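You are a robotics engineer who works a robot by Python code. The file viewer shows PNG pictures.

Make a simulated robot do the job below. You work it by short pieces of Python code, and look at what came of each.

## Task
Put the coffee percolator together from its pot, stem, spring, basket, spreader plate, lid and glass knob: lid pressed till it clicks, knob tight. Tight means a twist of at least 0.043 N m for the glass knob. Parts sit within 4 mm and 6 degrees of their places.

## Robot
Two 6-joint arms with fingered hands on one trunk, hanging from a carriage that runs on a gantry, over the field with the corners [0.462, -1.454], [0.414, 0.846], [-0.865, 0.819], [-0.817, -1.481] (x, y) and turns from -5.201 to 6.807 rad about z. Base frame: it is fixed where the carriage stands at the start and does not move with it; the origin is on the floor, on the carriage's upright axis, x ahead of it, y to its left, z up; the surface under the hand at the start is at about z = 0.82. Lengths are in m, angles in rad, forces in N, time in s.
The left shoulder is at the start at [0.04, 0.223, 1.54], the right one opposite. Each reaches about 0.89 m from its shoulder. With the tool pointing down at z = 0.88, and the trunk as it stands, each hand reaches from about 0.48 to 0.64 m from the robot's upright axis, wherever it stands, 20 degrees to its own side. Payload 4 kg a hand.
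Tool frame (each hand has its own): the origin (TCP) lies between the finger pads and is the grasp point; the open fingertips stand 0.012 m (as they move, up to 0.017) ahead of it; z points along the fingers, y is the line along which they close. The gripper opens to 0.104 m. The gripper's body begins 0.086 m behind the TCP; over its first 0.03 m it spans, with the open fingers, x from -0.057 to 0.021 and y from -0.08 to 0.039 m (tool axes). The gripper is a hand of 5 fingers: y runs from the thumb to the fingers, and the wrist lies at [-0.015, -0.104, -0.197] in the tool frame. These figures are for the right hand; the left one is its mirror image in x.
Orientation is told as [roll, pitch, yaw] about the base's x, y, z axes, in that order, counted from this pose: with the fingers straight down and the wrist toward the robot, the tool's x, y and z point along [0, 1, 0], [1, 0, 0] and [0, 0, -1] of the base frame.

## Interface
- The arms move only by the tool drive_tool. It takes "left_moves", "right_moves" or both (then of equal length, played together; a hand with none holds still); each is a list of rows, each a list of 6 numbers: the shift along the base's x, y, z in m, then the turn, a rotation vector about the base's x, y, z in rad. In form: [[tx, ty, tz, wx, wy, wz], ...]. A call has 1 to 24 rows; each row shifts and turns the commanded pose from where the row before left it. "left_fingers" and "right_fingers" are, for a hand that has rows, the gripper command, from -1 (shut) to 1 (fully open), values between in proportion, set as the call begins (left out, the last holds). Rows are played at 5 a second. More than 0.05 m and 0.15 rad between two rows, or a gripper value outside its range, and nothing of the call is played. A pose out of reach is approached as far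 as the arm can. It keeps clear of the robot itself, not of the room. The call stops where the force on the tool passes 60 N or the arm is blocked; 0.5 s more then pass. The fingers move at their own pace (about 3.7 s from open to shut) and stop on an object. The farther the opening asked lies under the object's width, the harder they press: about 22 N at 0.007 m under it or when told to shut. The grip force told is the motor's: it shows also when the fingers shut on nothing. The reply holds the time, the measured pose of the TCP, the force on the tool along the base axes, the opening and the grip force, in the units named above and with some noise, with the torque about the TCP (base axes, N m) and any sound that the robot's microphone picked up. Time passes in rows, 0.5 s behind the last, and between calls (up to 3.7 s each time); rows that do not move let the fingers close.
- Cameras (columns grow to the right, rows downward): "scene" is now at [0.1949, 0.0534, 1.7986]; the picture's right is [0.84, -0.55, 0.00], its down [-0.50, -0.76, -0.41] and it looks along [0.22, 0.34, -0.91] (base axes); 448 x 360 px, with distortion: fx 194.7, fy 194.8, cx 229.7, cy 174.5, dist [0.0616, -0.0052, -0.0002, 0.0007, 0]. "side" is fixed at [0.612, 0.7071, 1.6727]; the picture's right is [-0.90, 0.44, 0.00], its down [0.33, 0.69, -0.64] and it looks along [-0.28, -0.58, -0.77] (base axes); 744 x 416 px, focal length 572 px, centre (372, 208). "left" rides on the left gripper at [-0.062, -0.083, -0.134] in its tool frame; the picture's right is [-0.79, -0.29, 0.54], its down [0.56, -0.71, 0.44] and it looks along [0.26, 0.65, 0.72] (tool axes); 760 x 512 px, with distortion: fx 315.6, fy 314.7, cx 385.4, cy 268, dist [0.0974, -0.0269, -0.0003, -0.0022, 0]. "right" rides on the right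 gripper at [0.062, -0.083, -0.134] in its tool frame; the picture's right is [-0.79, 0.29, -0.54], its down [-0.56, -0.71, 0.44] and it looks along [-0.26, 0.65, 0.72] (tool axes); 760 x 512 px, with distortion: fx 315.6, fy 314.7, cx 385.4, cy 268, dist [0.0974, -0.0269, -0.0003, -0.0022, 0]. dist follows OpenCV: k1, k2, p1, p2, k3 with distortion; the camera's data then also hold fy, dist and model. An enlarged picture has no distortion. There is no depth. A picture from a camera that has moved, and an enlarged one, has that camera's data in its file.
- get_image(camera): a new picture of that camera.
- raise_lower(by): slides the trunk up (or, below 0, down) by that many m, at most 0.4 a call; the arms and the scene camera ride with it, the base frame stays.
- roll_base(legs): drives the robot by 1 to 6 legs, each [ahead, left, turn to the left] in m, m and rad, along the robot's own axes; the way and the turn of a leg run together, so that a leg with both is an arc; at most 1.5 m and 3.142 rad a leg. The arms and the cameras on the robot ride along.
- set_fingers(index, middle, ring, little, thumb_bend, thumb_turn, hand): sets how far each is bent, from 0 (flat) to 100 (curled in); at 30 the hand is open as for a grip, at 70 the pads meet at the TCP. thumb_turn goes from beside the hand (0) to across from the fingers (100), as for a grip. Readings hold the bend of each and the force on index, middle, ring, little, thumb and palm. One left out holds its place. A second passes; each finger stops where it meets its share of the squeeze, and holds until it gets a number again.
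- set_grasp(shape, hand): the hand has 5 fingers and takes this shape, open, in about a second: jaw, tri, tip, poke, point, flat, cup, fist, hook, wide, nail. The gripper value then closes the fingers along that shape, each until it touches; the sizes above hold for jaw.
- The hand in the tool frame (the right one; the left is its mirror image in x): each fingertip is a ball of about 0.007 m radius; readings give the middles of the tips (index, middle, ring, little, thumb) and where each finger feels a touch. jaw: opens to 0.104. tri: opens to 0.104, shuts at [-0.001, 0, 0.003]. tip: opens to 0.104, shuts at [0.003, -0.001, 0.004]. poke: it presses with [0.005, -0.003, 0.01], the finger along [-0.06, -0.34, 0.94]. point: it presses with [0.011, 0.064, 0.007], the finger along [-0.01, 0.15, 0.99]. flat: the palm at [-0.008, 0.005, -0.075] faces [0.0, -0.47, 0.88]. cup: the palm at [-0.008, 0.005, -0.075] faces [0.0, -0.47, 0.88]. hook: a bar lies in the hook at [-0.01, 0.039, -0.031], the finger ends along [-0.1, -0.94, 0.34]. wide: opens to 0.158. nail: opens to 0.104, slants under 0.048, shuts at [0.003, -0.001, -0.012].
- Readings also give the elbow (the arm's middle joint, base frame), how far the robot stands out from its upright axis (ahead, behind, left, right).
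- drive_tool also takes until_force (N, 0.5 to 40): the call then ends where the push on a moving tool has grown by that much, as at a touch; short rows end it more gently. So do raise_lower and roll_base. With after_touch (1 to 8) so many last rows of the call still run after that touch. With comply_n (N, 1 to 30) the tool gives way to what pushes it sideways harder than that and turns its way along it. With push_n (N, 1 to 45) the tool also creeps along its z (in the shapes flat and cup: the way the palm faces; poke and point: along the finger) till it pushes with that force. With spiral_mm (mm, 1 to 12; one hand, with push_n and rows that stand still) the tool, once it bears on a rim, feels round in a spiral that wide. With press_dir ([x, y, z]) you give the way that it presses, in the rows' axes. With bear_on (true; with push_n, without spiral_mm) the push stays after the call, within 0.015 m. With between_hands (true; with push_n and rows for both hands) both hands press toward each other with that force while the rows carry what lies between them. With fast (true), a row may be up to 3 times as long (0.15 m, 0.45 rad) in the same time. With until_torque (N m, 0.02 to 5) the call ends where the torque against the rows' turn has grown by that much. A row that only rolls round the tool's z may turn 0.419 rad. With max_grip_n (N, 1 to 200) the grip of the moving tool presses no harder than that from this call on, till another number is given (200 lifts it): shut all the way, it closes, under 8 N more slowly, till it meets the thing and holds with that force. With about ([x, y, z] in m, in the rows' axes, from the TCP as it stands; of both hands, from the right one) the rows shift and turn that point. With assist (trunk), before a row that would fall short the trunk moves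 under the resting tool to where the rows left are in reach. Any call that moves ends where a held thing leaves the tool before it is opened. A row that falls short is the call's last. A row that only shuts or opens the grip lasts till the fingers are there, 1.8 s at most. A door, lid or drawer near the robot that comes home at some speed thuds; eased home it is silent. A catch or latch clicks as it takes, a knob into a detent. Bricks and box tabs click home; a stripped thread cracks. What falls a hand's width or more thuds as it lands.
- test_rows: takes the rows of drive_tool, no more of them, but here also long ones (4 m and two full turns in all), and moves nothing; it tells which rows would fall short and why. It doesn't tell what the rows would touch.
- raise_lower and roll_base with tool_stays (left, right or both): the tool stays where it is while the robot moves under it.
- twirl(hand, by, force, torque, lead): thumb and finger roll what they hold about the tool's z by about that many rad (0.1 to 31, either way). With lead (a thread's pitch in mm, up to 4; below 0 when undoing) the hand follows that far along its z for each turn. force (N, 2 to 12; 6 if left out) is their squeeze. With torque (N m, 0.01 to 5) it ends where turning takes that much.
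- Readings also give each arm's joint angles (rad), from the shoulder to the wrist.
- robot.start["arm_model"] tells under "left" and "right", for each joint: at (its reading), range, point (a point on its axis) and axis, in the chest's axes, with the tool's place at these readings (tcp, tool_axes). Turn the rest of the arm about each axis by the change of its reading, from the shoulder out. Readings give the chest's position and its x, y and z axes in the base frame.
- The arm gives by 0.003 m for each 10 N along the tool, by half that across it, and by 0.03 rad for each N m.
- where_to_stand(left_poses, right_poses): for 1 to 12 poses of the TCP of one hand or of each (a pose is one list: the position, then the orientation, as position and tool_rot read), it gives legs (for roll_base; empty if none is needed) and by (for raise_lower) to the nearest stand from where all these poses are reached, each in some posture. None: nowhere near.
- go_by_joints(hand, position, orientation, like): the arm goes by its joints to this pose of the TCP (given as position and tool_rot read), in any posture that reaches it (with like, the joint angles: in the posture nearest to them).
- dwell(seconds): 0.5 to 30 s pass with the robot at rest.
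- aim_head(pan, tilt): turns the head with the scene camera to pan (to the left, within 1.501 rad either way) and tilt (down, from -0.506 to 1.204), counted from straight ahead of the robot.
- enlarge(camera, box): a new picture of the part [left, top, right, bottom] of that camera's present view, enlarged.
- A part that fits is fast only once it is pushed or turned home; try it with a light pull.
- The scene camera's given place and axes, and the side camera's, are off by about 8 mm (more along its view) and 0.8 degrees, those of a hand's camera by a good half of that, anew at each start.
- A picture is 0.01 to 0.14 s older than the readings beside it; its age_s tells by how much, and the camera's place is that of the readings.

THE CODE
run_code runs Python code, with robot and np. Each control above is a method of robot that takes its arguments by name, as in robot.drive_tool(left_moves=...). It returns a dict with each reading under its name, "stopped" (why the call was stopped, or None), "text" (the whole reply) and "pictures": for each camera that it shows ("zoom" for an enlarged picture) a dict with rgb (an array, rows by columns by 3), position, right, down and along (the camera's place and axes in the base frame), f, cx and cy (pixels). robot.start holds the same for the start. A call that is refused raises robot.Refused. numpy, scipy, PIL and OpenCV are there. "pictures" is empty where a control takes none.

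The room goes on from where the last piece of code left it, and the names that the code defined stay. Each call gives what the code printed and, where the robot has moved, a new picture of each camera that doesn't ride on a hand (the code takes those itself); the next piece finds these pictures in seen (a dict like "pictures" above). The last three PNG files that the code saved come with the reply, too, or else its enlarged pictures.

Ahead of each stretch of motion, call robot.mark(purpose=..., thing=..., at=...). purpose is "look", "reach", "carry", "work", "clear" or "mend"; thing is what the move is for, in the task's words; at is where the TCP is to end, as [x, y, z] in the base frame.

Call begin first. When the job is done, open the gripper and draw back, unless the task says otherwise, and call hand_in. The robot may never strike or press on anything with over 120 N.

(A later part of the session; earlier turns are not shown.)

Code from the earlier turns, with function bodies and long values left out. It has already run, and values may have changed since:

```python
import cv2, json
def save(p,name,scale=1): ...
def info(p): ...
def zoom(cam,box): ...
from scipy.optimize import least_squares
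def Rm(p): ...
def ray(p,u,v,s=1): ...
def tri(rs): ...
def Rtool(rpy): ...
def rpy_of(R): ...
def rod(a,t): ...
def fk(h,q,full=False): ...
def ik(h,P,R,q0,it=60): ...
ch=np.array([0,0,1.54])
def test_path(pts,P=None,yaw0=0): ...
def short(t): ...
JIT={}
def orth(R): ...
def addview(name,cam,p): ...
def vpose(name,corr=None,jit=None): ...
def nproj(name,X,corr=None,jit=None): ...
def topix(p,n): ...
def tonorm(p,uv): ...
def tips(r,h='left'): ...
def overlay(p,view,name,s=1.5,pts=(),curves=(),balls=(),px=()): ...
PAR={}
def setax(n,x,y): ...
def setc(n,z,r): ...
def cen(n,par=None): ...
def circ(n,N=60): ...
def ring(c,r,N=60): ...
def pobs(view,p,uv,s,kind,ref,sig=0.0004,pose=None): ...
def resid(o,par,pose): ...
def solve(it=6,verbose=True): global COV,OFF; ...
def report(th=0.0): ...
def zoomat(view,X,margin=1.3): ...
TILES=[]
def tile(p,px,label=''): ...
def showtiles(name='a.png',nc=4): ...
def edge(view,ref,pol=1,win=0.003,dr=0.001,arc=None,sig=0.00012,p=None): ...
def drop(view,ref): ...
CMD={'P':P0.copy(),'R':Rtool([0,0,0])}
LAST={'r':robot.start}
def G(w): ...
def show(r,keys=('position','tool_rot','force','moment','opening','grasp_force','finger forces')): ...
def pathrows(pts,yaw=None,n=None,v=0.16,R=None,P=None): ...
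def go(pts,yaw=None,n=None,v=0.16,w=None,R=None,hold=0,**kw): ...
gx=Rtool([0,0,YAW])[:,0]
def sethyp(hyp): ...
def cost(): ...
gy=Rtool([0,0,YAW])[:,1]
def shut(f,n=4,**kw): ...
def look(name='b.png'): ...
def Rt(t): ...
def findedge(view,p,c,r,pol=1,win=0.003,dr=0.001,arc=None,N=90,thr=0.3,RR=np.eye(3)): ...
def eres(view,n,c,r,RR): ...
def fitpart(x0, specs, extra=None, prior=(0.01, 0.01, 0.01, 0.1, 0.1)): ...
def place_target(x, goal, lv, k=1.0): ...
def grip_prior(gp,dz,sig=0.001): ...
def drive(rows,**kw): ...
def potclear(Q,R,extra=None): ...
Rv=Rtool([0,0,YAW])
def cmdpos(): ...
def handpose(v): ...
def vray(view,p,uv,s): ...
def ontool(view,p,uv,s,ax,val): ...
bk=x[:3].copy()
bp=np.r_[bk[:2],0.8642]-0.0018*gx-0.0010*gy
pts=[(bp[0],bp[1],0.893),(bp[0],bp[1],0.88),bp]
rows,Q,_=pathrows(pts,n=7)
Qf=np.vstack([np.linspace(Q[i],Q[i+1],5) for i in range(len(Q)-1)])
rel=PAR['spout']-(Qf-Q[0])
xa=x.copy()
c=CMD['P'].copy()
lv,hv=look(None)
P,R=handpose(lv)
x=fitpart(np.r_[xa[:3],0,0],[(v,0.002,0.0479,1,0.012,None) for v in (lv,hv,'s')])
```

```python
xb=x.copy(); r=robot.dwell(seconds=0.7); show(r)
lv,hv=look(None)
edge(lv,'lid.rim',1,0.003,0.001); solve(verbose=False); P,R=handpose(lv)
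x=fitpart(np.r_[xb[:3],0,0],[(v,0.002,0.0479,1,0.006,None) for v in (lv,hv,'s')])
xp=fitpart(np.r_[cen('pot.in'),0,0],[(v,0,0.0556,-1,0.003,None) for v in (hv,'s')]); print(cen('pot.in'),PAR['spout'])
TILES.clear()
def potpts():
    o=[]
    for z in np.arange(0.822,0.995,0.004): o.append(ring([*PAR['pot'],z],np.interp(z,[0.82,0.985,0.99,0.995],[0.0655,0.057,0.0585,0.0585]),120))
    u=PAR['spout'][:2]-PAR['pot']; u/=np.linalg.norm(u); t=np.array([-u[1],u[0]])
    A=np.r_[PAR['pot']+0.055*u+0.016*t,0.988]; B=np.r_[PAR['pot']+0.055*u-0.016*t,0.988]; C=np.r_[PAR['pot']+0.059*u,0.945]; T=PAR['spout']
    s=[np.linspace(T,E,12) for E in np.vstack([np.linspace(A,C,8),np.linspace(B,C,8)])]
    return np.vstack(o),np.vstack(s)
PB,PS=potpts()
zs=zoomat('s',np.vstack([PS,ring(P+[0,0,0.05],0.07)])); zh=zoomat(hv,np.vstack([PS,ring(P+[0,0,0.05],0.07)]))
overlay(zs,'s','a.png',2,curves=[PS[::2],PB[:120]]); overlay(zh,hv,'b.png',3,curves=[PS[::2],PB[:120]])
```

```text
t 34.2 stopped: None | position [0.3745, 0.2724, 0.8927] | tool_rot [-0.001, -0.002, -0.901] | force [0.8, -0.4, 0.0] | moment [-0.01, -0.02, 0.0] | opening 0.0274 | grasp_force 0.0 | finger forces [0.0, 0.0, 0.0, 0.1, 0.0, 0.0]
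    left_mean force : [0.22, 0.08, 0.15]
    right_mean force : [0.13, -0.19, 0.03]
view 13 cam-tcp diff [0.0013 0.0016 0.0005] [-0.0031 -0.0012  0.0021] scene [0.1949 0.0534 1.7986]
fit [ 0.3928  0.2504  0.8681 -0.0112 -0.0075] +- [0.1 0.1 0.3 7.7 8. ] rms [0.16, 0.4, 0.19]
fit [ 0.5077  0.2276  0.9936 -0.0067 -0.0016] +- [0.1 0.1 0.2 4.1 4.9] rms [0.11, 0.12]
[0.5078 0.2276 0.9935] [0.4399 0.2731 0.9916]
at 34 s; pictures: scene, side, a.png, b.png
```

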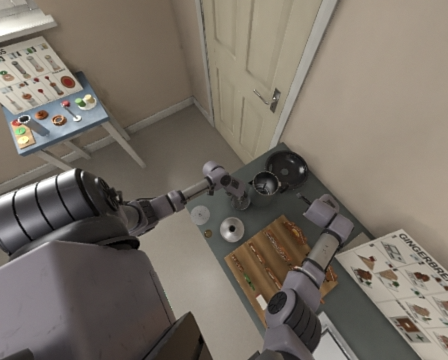

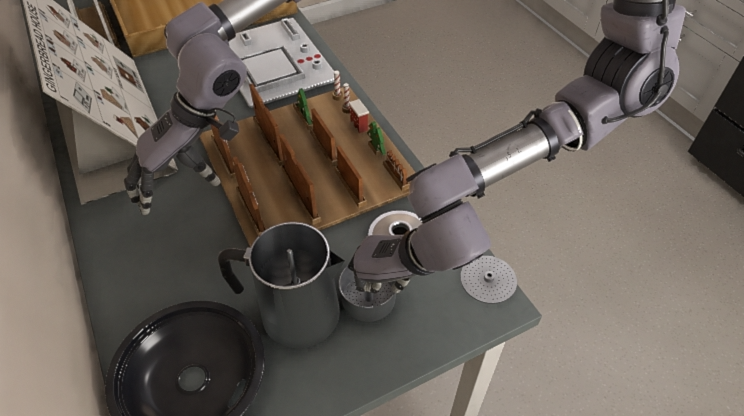

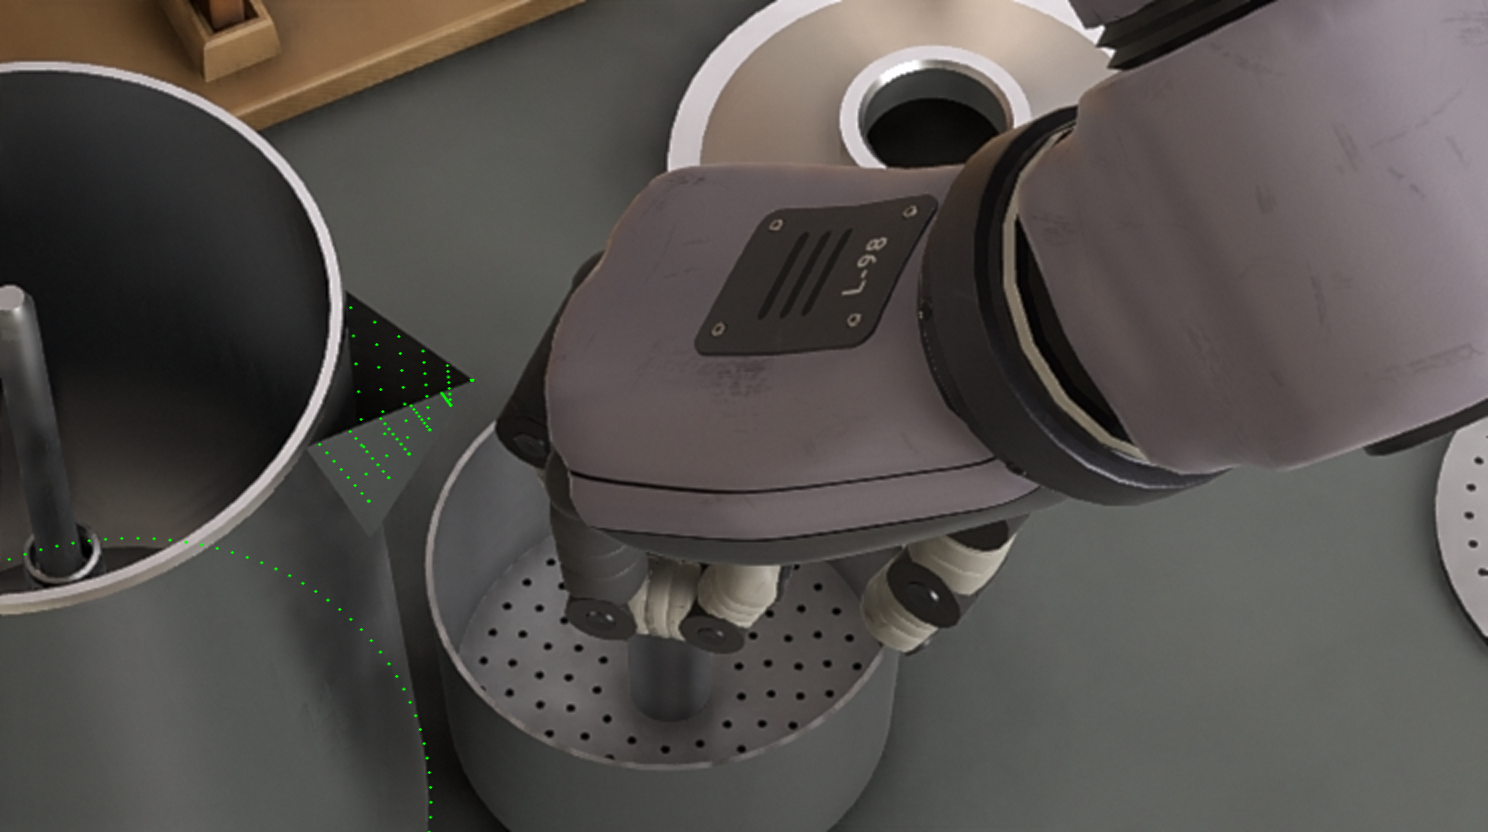

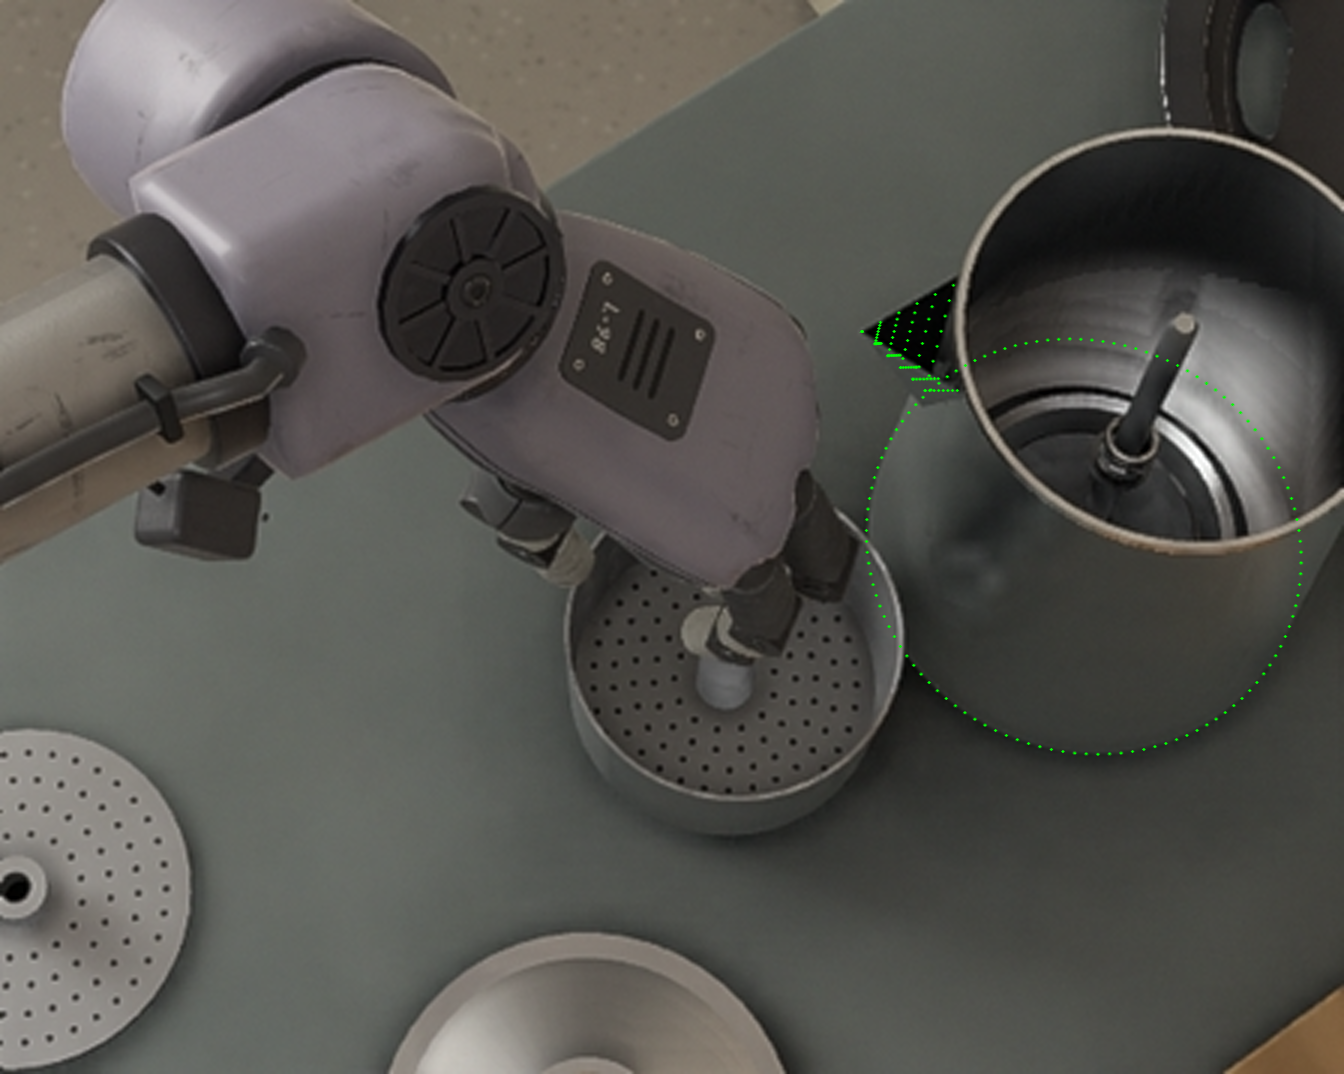

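```python
from scipy.spatial import cKDTree
polyS=np.array([(965,167),(690,165),(655,178),(612,228),(600,255),(580,268),(530,355),(497,420),(505,450),(545,472),(553,540),(570,595),(567,615),(600,638),(690,645),(735,652),(860,620),(905,655),(960,620),(1030,518),(1120,505),(1300,470),(1300,100),(1070,108)])
polyH=np.array([(400,200),(565,212),(660,238),(760,285),(805,325),(820,420),(812,475),(858,543),(845,595),(800,602),(782,655),(730,665),(688,650),(680,620),(580,590),(500,555),(460,500),(400,440)])
def mask(poly,shape):
    m=np.zeros(shape,np.uint8); cv2.fillPoly(m,[poly.astype(np.int32)],1); return m
g=np.mgrid[-0.024:0.0585:0.002,-0.03:0.06:0.0015,-0.15:0.012:0.002].reshape(3,-1).T; Wd=P+g@R.T; keep=np.ones(len(g),bool)
for v,p,s,poly in (('s',zs,2,polyS),(hv,zh,3,polyH)):
    m=mask(poly,(1400,1600)); u=np.clip((topix(p,nproj(v,Wd))*s).astype(int),0,1399); keep&=m[u[:,1],u[:,0]]>0
keep&=g[:,2]>=-0.115+(g[:,1]-0.003)*0.72-0.002
keep&=~((g[:,0]>0.02)&(g[:,2]>-0.024))
HULL=g[keep]; print(len(HULL))
for xx in (-0.01,0.01,0.03,0.04,0.05,0.056):
    h=HULL[np.abs(HULL[:,0]-xx)<0.0011]; print(xx,[(z,round(h[np.abs(h[:,2]-z)<0.0011][:,1].max(),3)) for z in (-0.03,-0.05,-0.07,-0.09,-0.1,-0.11) if (np.abs(h[:,2]-z)<0.0011).any()])
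TB=cKDTree(PB); TS=cKDTree(PS); bk=x[:3].copy()
def clr(Pq,Rq):
    X=Pq+HULL[::3]@Rq.T; return round(1000*TB.query(X)[0].min(),1),round(1000*TS.query(X)[0].min(),1)
q=np.array(LAST['r']['left_joint angles'])
for yaw in (-0.9,-0.7,-0.55,-0.4,-0.25,-0.1,0.1):
    Rq=Rtool([0,0,yaw]); b=np.r_[bk[:2],0.8642]-Rq@[0.0018,0.001,0]
    print(yaw,clr(b,Rq),clr(b+[0,0,0.02]-0.003*Rq[:,1],Rq),ik('left',b-ch,Rq,q)[2:])
```

```text
93229
-0.01 [(-0.03, np.float64(0.044)), (-0.05, np.float64(0.045)), (-0.07, np.float64(0.042)), (-0.09, np.float64(0.032)), (-0.1, np.float64(0.018)), (-0.11, np.float64(0.0))]
0.01 [(-0.03, np.float64(0.054)), (-0.05, np.float64(0.05)), (-0.07, np.float64(0.044)), (-0.09, np.float64(0.034)), (-0.1, np.float64(0.026)), (-0.11, np.float64(0.012))]
0.03 [(-0.03, np.float64(0.038)), (-0.05, np.float64(0.038)), (-0.07, np.float64(0.036)), (-0.09, np.float64(0.036)), (-0.1, np.float64(0.026)), (-0.11, np.float64(0.012))]
0.04 [(-0.03, np.float64(0.03)), (-0.05, np.float64(0.032)), (-0.07, np.float64(0.033)), (-0.09, np.float64(0.03)), (-0.1, np.float64(0.026)), (-0.11, np.float64(0.012))]
0.05 [(-0.03, np.float64(0.021)), (-0.05, np.float64(0.024)), (-0.07, np.float64(0.027)), (-0.09, np.float64(0.026)), (-0.1, np.float64(0.021)), (-0.11, np.float64(0.012))]
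0.056 [(-0.05, np.float64(0.02)), (-0.07, np.float64(0.022)), (-0.09, np.float64(0.016)), (-0.1, np.float64(0.003))]
-0.9 (np.float64(7.4), np.float64(7.7)) (np.float64(10.1), np.float64(2.4)) (np.float64(0.5563829413254187), np.float64(0.10866463949782434))
-0.7 (np.float64(2.5), np.float64(9.8)) (np.float64(5.9), np.float64(4.1)) (np.float64(0.5247153298256068), np.float64(0.10727317634397855))
-0.55 (np.float64(1.0), np.float64(14.7)) (np.float64(4.3), np.float64(9.4)) (np.float64(0.4927008904212645), np.float64(0.10608659561749521))
-0.4 (np.float64(1.0), np.float64(16.9)) (np.float64(4.5), np.float64(12.4)) (np.float64(0.4552584513544444), np.float64(0.10498799152892895))
-0.25 (np.float64(1.1), np.float64(19.9)) (np.float64(4.8), np.float64(14.5)) (np.float64(0.4148142920716062), np.float64(0.10270137298598953))
-0.1 (np.float64(2.7), np.float64(22.9)) (np.float64(6.3), np.float64(17.7)) (np.float64(0.37461254536402383), np.float64(0.09599308118112485))
0.1 (np.float64(6.8), np.float64(26.2)) (np.float64(10.4), np.float64(21.5)) (np.float64(0.3277659583901655), np.float64(0.07954878990861358))
at 34 s; pictures: none, as the robot has not moved
```

```python
bp=np.r_[bk[:2],0.8640]-0.0015*gx-0.0015*gy
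def at(dy,z): return np.r_[bp[:2],z]+dy*gy
W=np.array([CMD['P'],at(-0.022,0.890),at(-0.013,0.886),at(-0.005,0.8825),at(-0.001,0.876),at(0,0.869),bp])
for w in W: print(w,clr(w,Rv))
robot.mark(purpose='reach',thing='basket',at=[float(v) for v in bp])
r=drive(np.diff(W,axis=0),until_force=4)
lv,hv=look(None)
edge(lv,'lid.rim',1,0.003,0.001); solve(verbose=False); P,R=handpose(lv)
x=fitpart(np.r_[bk,0,0],[(v,0.002,0.0479,1,0.003,None) for v in (lv,hv,'s')]+[(lv,0,0.0044,-1,0.002,None)])
showtiles(); print((x[:3]-P)@R)
```

```text
[0.3745 0.2725 0.8924] (np.float64(26.2), np.float64(14.7))
[0.377  0.2678 0.89  ] (np.float64(22.8), np.float64(10.6))
[0.3826 0.2608 0.886 ] (np.float64(16.3), np.float64(5.9))
[0.3876 0.2545 0.8825] (np.float64(11.2), np.float64(3.8))
[0.3901 0.2514 0.876 ] (np.float64(8.6), np.float64(4.2))
[0.3907 0.2506 0.869 ] (np.float64(7.7), np.float64(6.1))
[0.3907 0.2506 0.864 ] (np.float64(7.5), np.float64(7.7))
t 36.3 stopped: None | position [0.3896, 0.2504, 0.864] | tool_rot [-0.003, -0.002, -0.901] | force [0.6, -0.3, 0.9] | moment [0.02, 0.0, 0.02] | opening 0.0274 | grasp_force 0.0 | finger forces [0.0, 0.0, 0.0, 0.0, 0.0, 0.0]
    left joints allow a turn about the tool's z of : [1.745, -1.92]
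view 14 cam-tcp diff [ 0.0023  0.0021 -0.0008] [-0.0008 -0.0013  0.0033] scene [0.1949 0.0534 1.7986]
fit [ 0.3926  0.2503  0.8687 -0.0102  0.0071] +- [0.1 0.1 0.2 7.1 9.7] rms [0.15, 0.8, 0.35, 0.19]
[ 0.0019  0.0028 -0.0051]
at 36 s; pictures: scene, side, a.png
```

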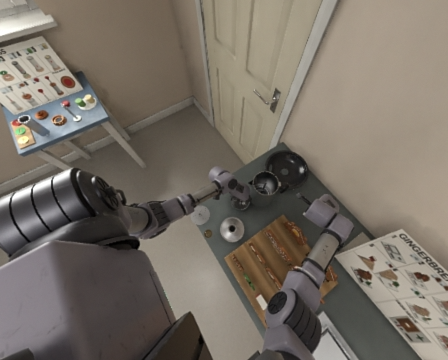

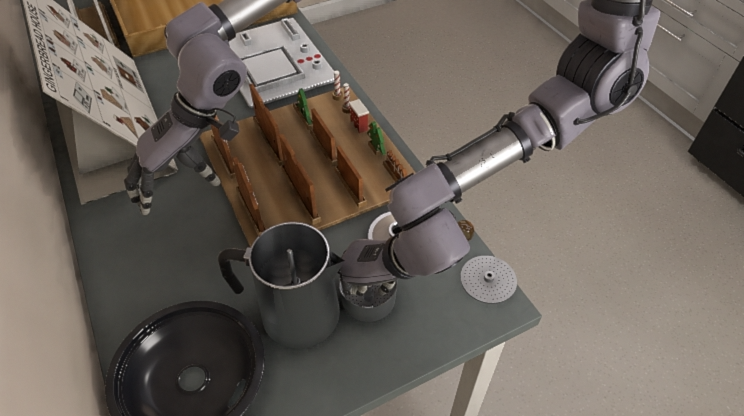

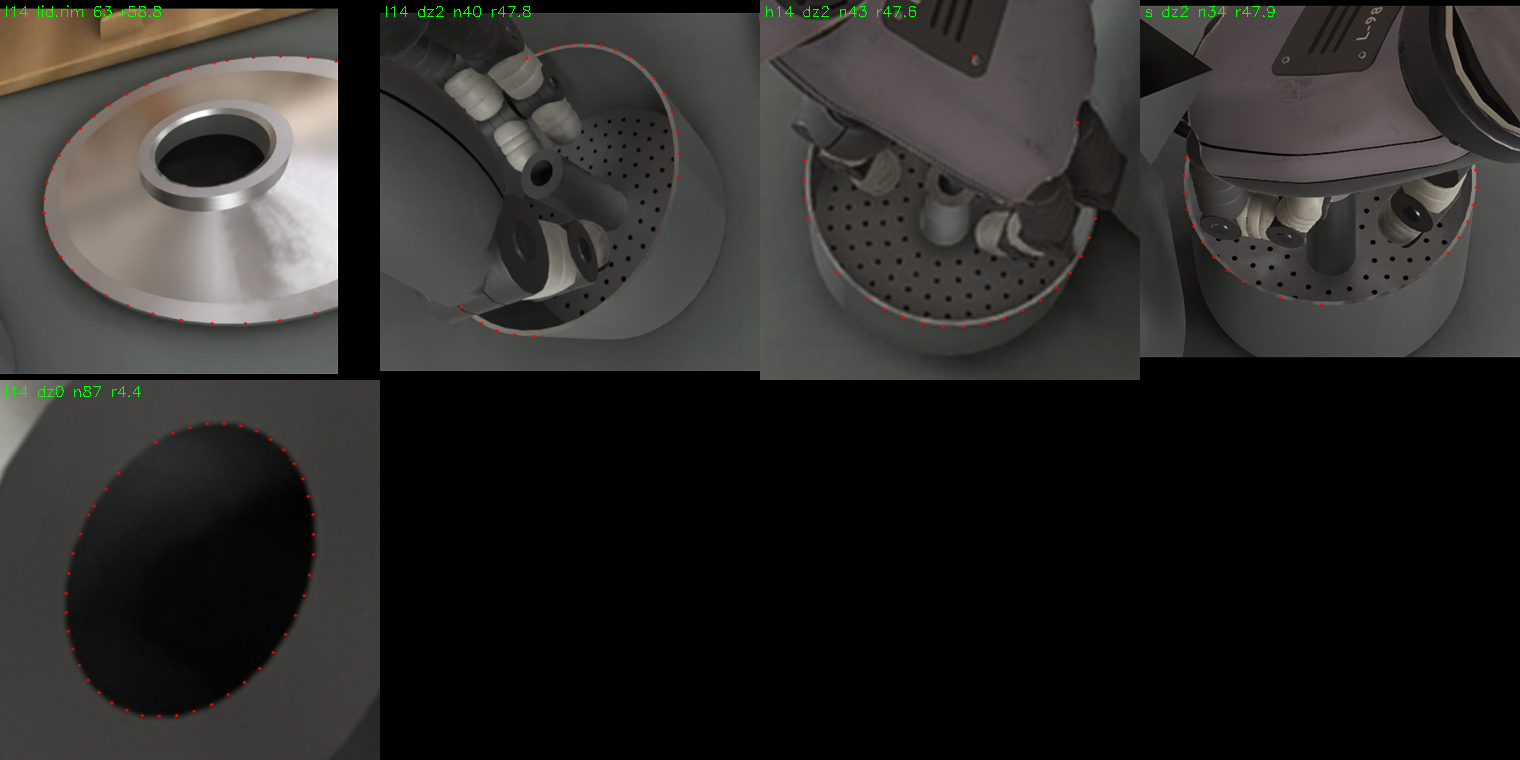

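```python
r=drive([0.001*gy,[0,0,0],[0,0,0],[0,0,0],[0,0,0]],left_fingers=-1,max_grip_n=7.5); print(r['left_fingertips'])
ff=r['left_finger forces']
e=cen('st2.tip')+[0,0,0.0065]-Rv@np.array([0.0019,0.001,0.0437]); c=CMD['P'].copy()
pts=[(c[0]-0.035,c[1]+0.005,c[2]+0.022),(c[0]-0.035,c[1]+0.005,1.085),(e[0],e[1],1.085),e]
rows,Q,_=pathrows(pts,v=0.16)
BK=np.vstack([ring([0.002,0.001,z],0.048,24) for z in (-0.007,0.01,0.027,0.044)])
for q in Q: X=q+BK@Rv.T; print(q,clr(q,Rv),round(1000*min(TB.query(X)[0].min(),TS.query(X)[0].min())))
lv,hv=look(None)
edge(lv,'lid.rim',1,0.003,0.001); solve(verbose=False); P,R=handpose(lv)
x=fitpart(np.r_[bk,0,0],[(v,0.002,0.0479,1,0.003,None) for v in (lv,hv,'s')]+[(lv,0,0.0044,-1,0.002,None)])
showtiles(); print((x[:3]-P)@R)
```

```text
t 38.2 stopped: None | position [0.3917, 0.2502, 0.8629] | tool_rot [-0.001, -0.002, -0.901] | force [0.0, 0.1, 0.3] | moment [0.0, -0.01, 0.0] | opening 0.0114 | grasp_force 7.6 | finger forces [3.6, 3.2, 0.0, 0.1, 6.5, 0.0]
    left_mean force : [-0.14, 0.08, -0.22]
    left_touch : [[-0.0034, 0.0087, 0.0042], [0.0074, 0.0068, 0.0029], None, None, [-0.0007, -0.0062, 0.0029]]
    right_mean force : [0.1, 0.21, -0.34]
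    left joints allow a turn about the tool's z of : [1.745, -1.92]
[[-0.007, 0.0135, 0.0036], [0.0094, 0.0119, 0.004], [0.0268, -0.0068, -0.0631], [0.0422, -0.0087, -0.0674], [-0.0006, -0.0123, 0.0028]]
[0.3913 0.2498 0.864 ] (np.float64(6.8), np.float64(7.3)) 4
[0.3836 0.2509 0.8702] (np.float64(14.6), np.float64(12.2)) 11
[0.3711 0.2527 0.8888] (np.float64(27.9), np.float64(17.3)) 25
[0.3621 0.254  0.9173] (np.float64(37.6), np.float64(19.5)) 35
[0.3579 0.2546 0.947 ] (np.float64(43.4), np.float64(24.8)) 41
[0.3564 0.2548 0.977 ] (np.float64(46.0), np.float64(35.4)) 36
[0.3573 0.2546 1.007 ] (np.float64(51.6), np.float64(53.2)) 35
[0.363  0.2536 1.0364] (np.float64(57.1), np.float64(61.8)) 30
[0.3769 0.251  1.0627] (np.float64(67.6), np.float64(74.2)) 32
[0.4007 0.2467 1.0799] (np.float64(76.5), np.float64(83.0)) 42
[0.4297 0.2414 1.085 ] (np.float64(81.0), np.float64(85.6)) 47
[0.4592 0.236  1.0834] (np.float64(79.4), np.float64(83.1)) 46
[0.4876 0.2308 1.0759] (np.float64(73.5), np.float64(79.7)) 38
[0.5033 0.228  1.0607] (np.float64(59.5), np.float64(69.0)) 24
[0.5051 0.2276 1.051 ] (np.float64(49.7), np.float64(60.9)) 16
view 15 cam-tcp diff [0.0016 0.002  0.0009] [-0.0035  0.      0.0018] scene [0.1949 0.0534 1.7986]
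fit [ 0.3934  0.249   0.869  -0.0048  0.0199] +- [0.1 0.1 0.2 6.4 9.6] rms [0.18, 0.77, 0.28, 0.18]
[ 0.001   0.0022 -0.0057]
at 38 s; pictures: scene, side, a.png
```

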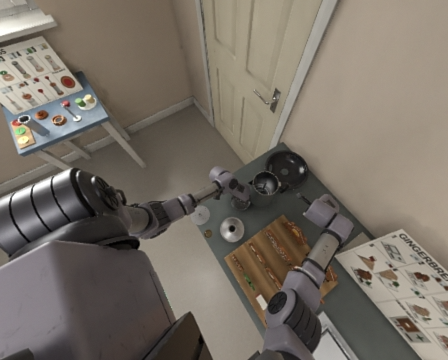

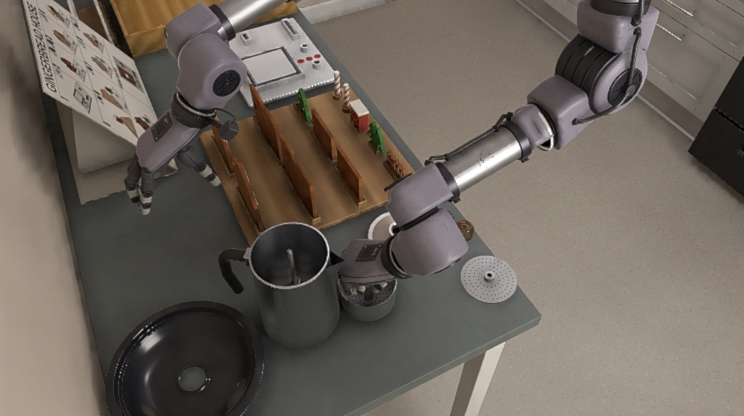

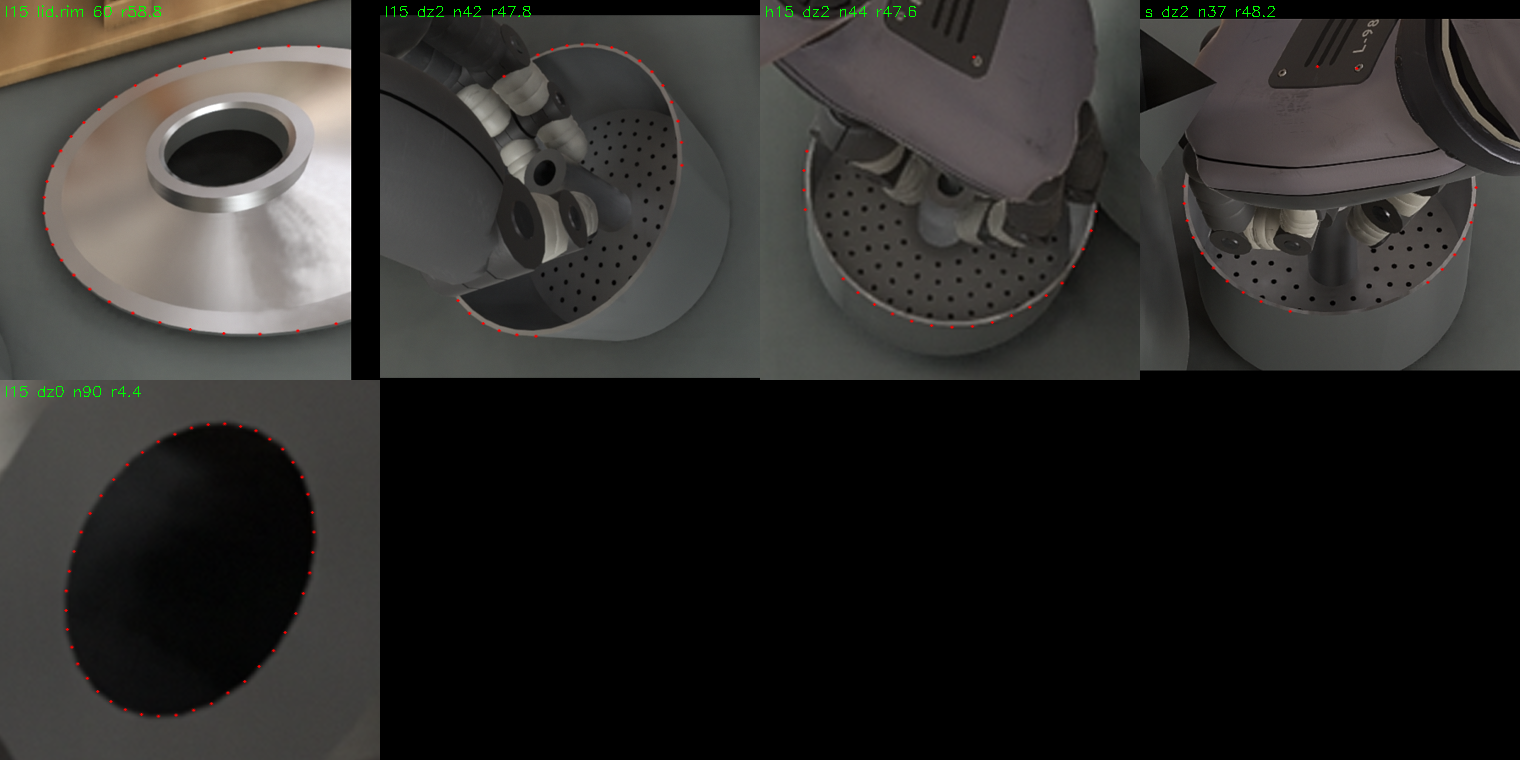

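```python
E=[]
for v,pol in ((lv,0),(hv,0),('s',0)):
    cc=np.r_[x[:2],0.8205]; p=zoomat(v,ring(cc,0.05),1.1); px,rr=findedge(v,p,cc,0.0475,pol,0.001,0.002,(-75,75)); tile(p,px,'%s %.1f'%(v,rr*1000)); E.append((v,tonorm(p,px)))
s_=least_squares(lambda y:np.concatenate([eres(v,n,np.r_[x[:2],y[0]],y[1],np.eye(3)) for v,n in E])*1000,[0.8205,0.0475],loss='soft_l1',f_scale=0.2); print(s_.x,np.std(s_.fun))
showtiles('b.png'); BB=s_.x
e=cen('st2.tip')+[0,0,0.0065]-Rv@np.array([0.001,0.0018,0.043])
pts=[(c[0]-0.035,c[1]+0.005,c[2]+0.022),(c[0]-0.035,c[1]+0.005,1.085),(e[0],e[1],1.085),e]
robot.mark(purpose='carry',thing='basket',at=[float(e[0]),float(e[1]),0.96])
r=go(pts,v=0.15,hold=1); print(e,r['left_fingertips'])
lv,hv=look('c.png')
save(zoomat('s',np.vstack([ring(e,0.06),circ('pot.in')]),1.1),'a.png',1.5)
```

```text
[0.8194 0.0457] 0.4345939458272793
t 41.5 stopped: None | position [0.5068, 0.2282, 1.0503] | tool_rot [-0.005, -0.002, -0.901] | force [-0.2, -0.7, -1.0] | moment [0.02, -0.01, -0.01] | opening 0.0117 | grasp_force 7.6 | finger forces [3.8, 3.1, 0.0, 0.1, 6.4, 0.1]
    left_touch : [[-0.004, 0.009, 0.0034], [0.007, 0.0069, 0.0029], None, None, [-0.0009, -0.0056, 0.0031]]
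    left joints allow a turn about the tool's z of : [1.222, -1.047]
[0.5053 0.2288 1.0502] [[-0.007, 0.0135, 0.0036], [0.0101, 0.0125, 0.0021], [0.026, -0.0034, -0.0654], [0.0432, -0.0077, -0.0704], [-0.0006, -0.0123, 0.0028]]
view 16 cam-tcp diff [0.0025 0.0007 0.0007] [-0.0011  0.0009  0.0021] scene [0.1949 0.0534 1.7985]
at 42 s; pictures: scene, side, b.png, c.png, a.png
```

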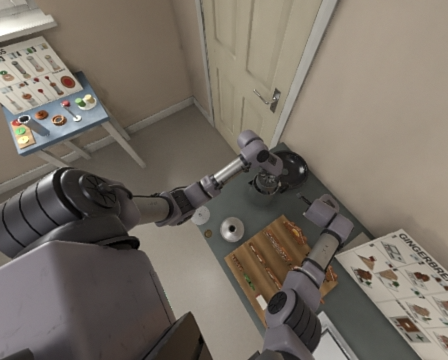

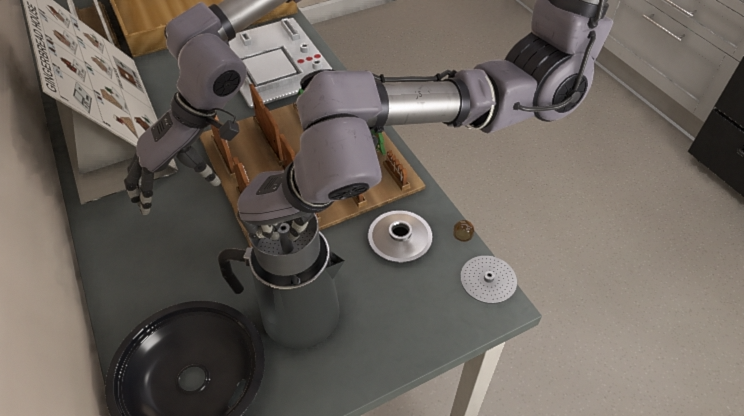

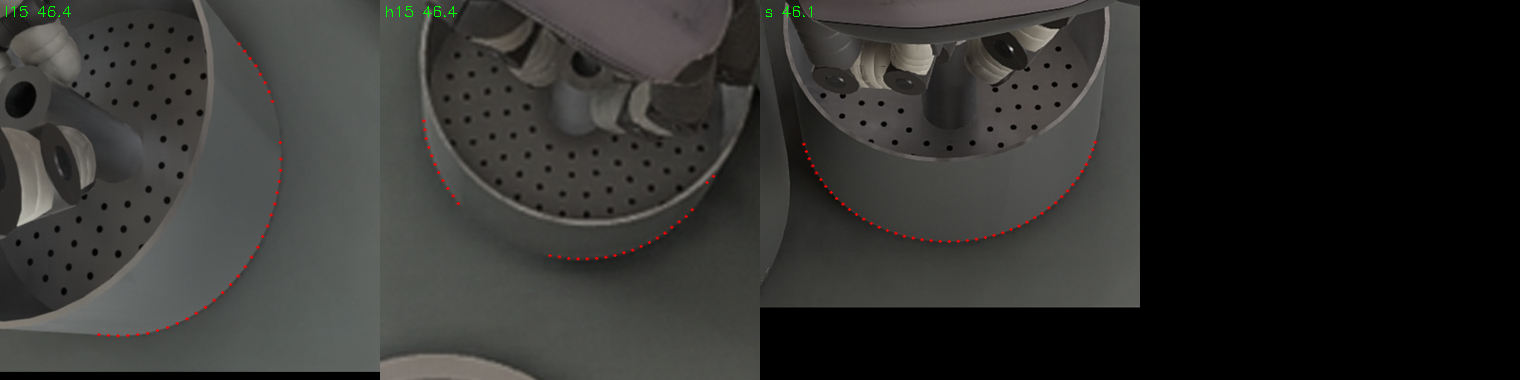

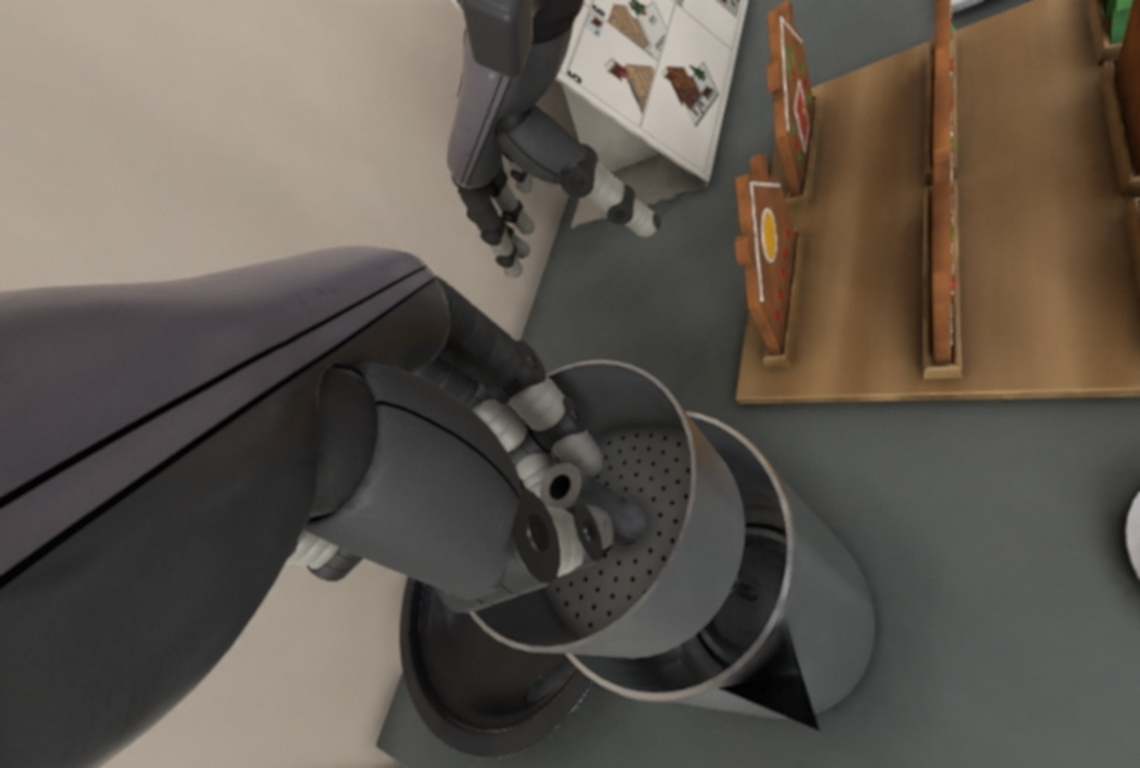

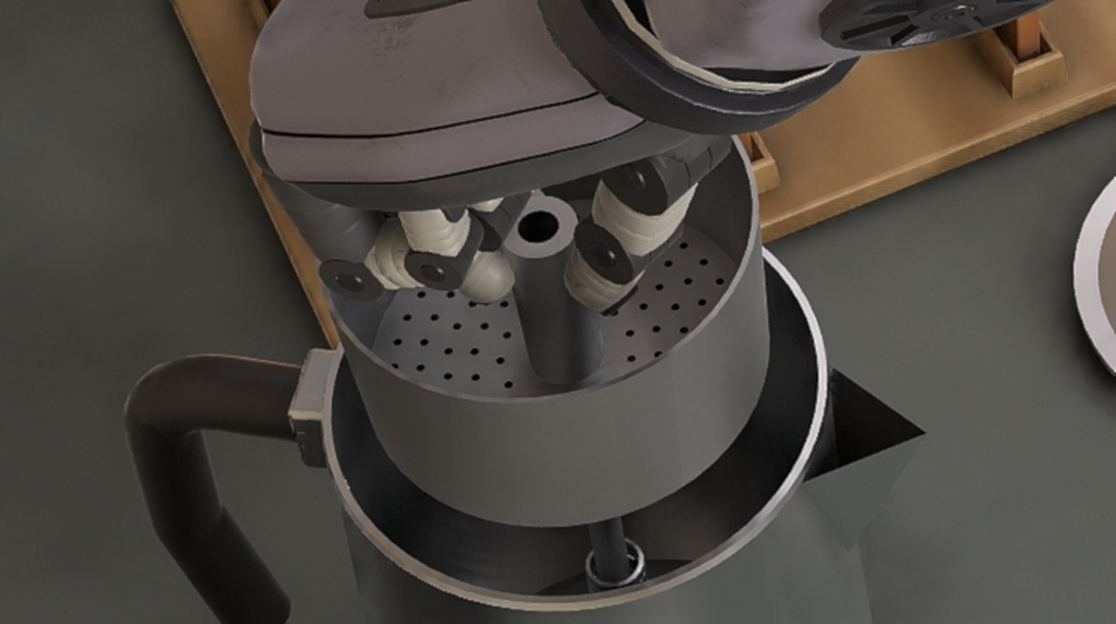

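```python
def fitpart(x0,specs,extra=None,prior=(0.01,0.01,0.01,0.1,0.1)):
    x0=np.array(x0,float); x=x0.copy(); ps=[zoomat(s[0],ring(x[:3]+Rt(x[3:])[:,2]*s[1],s[2]+s[4]),1.15) for s in specs]
    for itn in range(2):
        E=[]
        for s,p in zip(specs,ps):
            v,dz,r,pol,win,arc=s; RR=Rt(x[3:])
            px,rr=findedge(v,p,x[:3]+RR[:,2]*dz,r,pol,win if itn==0 else min(win,0.0012),r*0.015 if itn==0 else r*0.004,arc,RR=RR)
            if itn: tile(p,px,'%s dz%.0f n%d r%.1f'%(v,dz*1000,len(px),rr*1000))
            if len(px)>15: E.append((v,dz,r,tonorm(p,px)))
        def f(x,parts=False):
            RR=Rt(x[3:]); o=[eres(v,n,x[:3]+RR[:,2]*dz,r,RR)/0.0008 for v,dz,r,n in E]
            if parts: return [round(float(np.sqrt((a**2).mean())*0.8),2) for a in o]
            return np.concatenate([a/(1+(a/0.4)**2)**0.25 for a in o]+[(x-x0)/prior]+([extra(x)] if extra else []))
        s_=least_squares(f,x,x_scale=[1e-3]*3+[1e-2]*2); x=s_.x
    print('fit',x,'+-',np.round(1000*np.sqrt(np.diag(np.linalg.inv(s_.jac.T@s_.jac))),1),'rms',f(x,True)); return x
edge(lv,'pot.in',-1,0.002,0.0003,arc=(-95,95)); solve(verbose=False); P,R=handpose(lv); print(JIT[lv],P)
def fitbask(x0,bottom=True):
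    return fitpart(x0,[(v,0.002,0.0479,1,0.002,None) for v in (lv,hv,'s')]+[(v,0,0.0044,-1,0.002,None) for v in (lv,'s')]+([(v,-0.0487,0.046,1,0.002,(-70,70)) for v in (lv,hv,'s')] if bottom else []))
x=fitbask(np.r_[P+R@[0.001,0.0018,-0.0055],0,0]); showtiles()
print('top in tool',(x[:3]-P)@R,'bottom',x[:3]-0.0487*Rt(x[3:])[:,2],'tip',cen('st2.tip'),'cmd',cmdpos(),CMD['P'])
```

```text
[ 0.0004  0.0004  0.0001 -0.0003  0.0003 -0.    ] [0.5065 0.2285 1.0498]
fit [0.509  0.2276 1.0552 0.0036 0.0089] +- [0.1 0.1 0.1 3.3 3. ] rms [0.16, 0.54, 0.25, 0.15, 0.19, 0.13, 0.18, 0.09]
top in tool [ 0.0014  0.0022 -0.0055] bottom [0.5086 0.2278 1.0065] tip [0.5073 0.228  1.0007] cmd [0.5062 0.2297 1.0497] [0.5053 0.2288 1.0502]
at 42 s; pictures: scene, side, a.png
```

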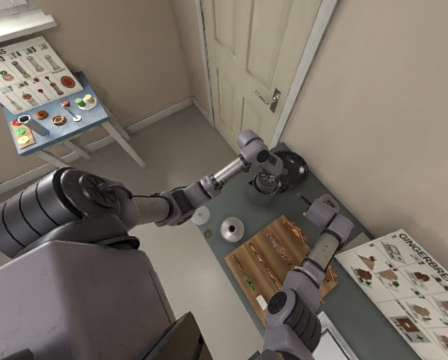

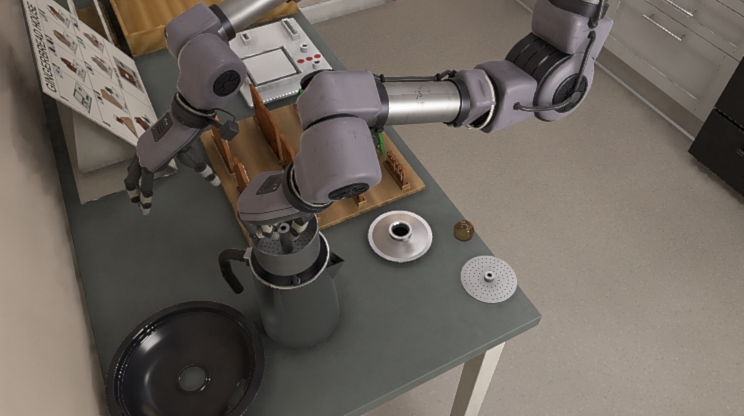

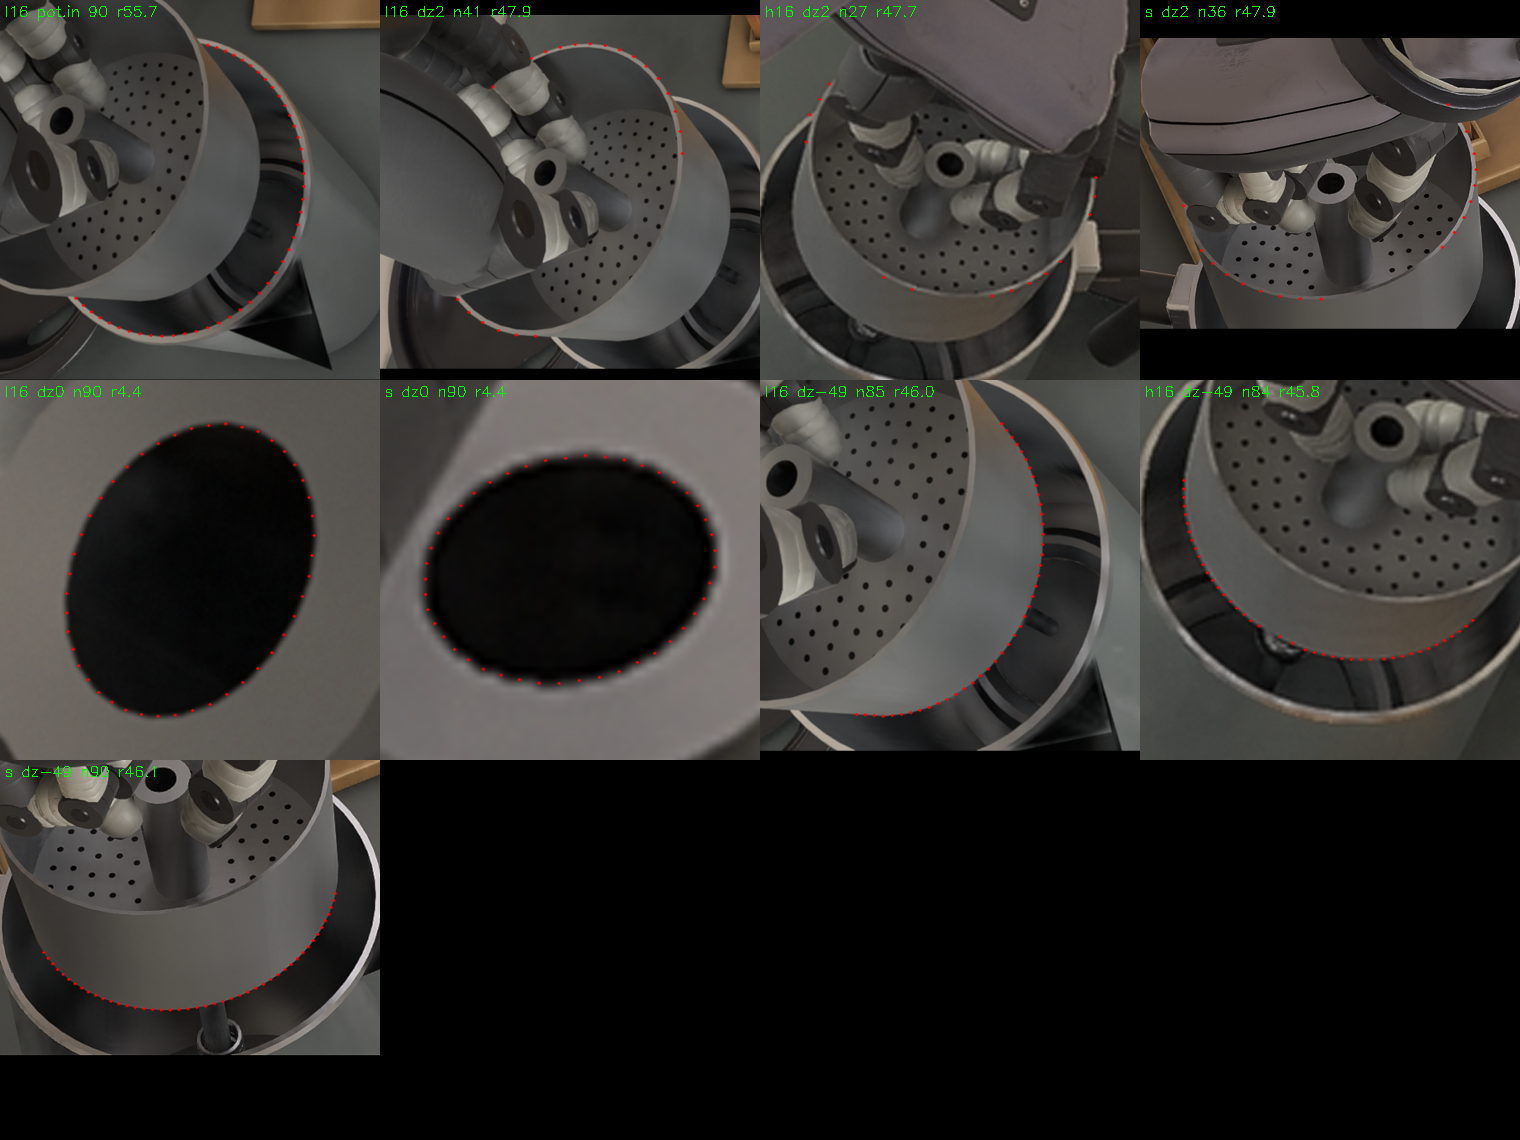

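```python
r=drive([[-0.0005,0.0004,-0.002,-0.002,-0.005,0],[0,0,-0.002,0,0,0],[0,0,-0.002,0,0,0],[0,0,-0.003,0,0,0],[0,0,-0.003,0,0,0]]+[[0.0001,0,-0.004,0,0,0]]*3,until_force=3)
lv,hv=look(None)
edge(lv,'pot.in',-1,0.002,0.0003,arc=(-95,95)); solve(verbose=False); P,R=handpose(lv); print(JIT[lv],P)
x=fitbask(np.r_[P+R@[0.0014,0.002,-0.0055],0,0],False); showtiles()
print('top in tool',(x[:3]-P)@R,'bottom',x[:3]-0.0487*Rt(x[3:])[:,2],'tip',cen('st2.tip'),CMD['P'])
```

```text
t 43.5 stopped: None | position [0.5057, 0.23, 1.0253] | tool_rot [0.0, -0.009, -0.9] | force [0.1, 0.8, -0.3] | moment [0.03, 0.01, 0.04] | opening 0.0117 | grasp_force 7.2 | finger forces [3.9, 3.0, 0.1, 0.0, 6.4, 0.0]
    left_touch : [[-0.0041, 0.0092, 0.003], [0.0067, 0.0069, 0.0032], None, None, [-0.0016, -0.0057, 0.004]]
    left joints allow a turn about the tool's z of : [2.094, -1.222]
view 17 cam-tcp diff [0.0001 0.0008 0.0001] [-0.0026 -0.0029  0.002 ] scene [0.1949 0.0534 1.7986]
[ 0.0001  0.     -0.0001 -0.      0.0001 -0.    ] [0.5056 0.23   1.0253]
fit [ 0.5079  0.2292  1.0309 -0.0047  0.0061] +- [0.1 0.1 0.1 6.1 8.7] rms [0.06, 0.38, 0.15, 0.08, 0.23]
top in tool [ 0.0013  0.0022 -0.0056] bottom [0.5076 0.2289 0.9822] tip [0.5073 0.228  1.0007] [0.5051 0.2292 1.0262]
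at 44 s; pictures: scene, side, a.png
```

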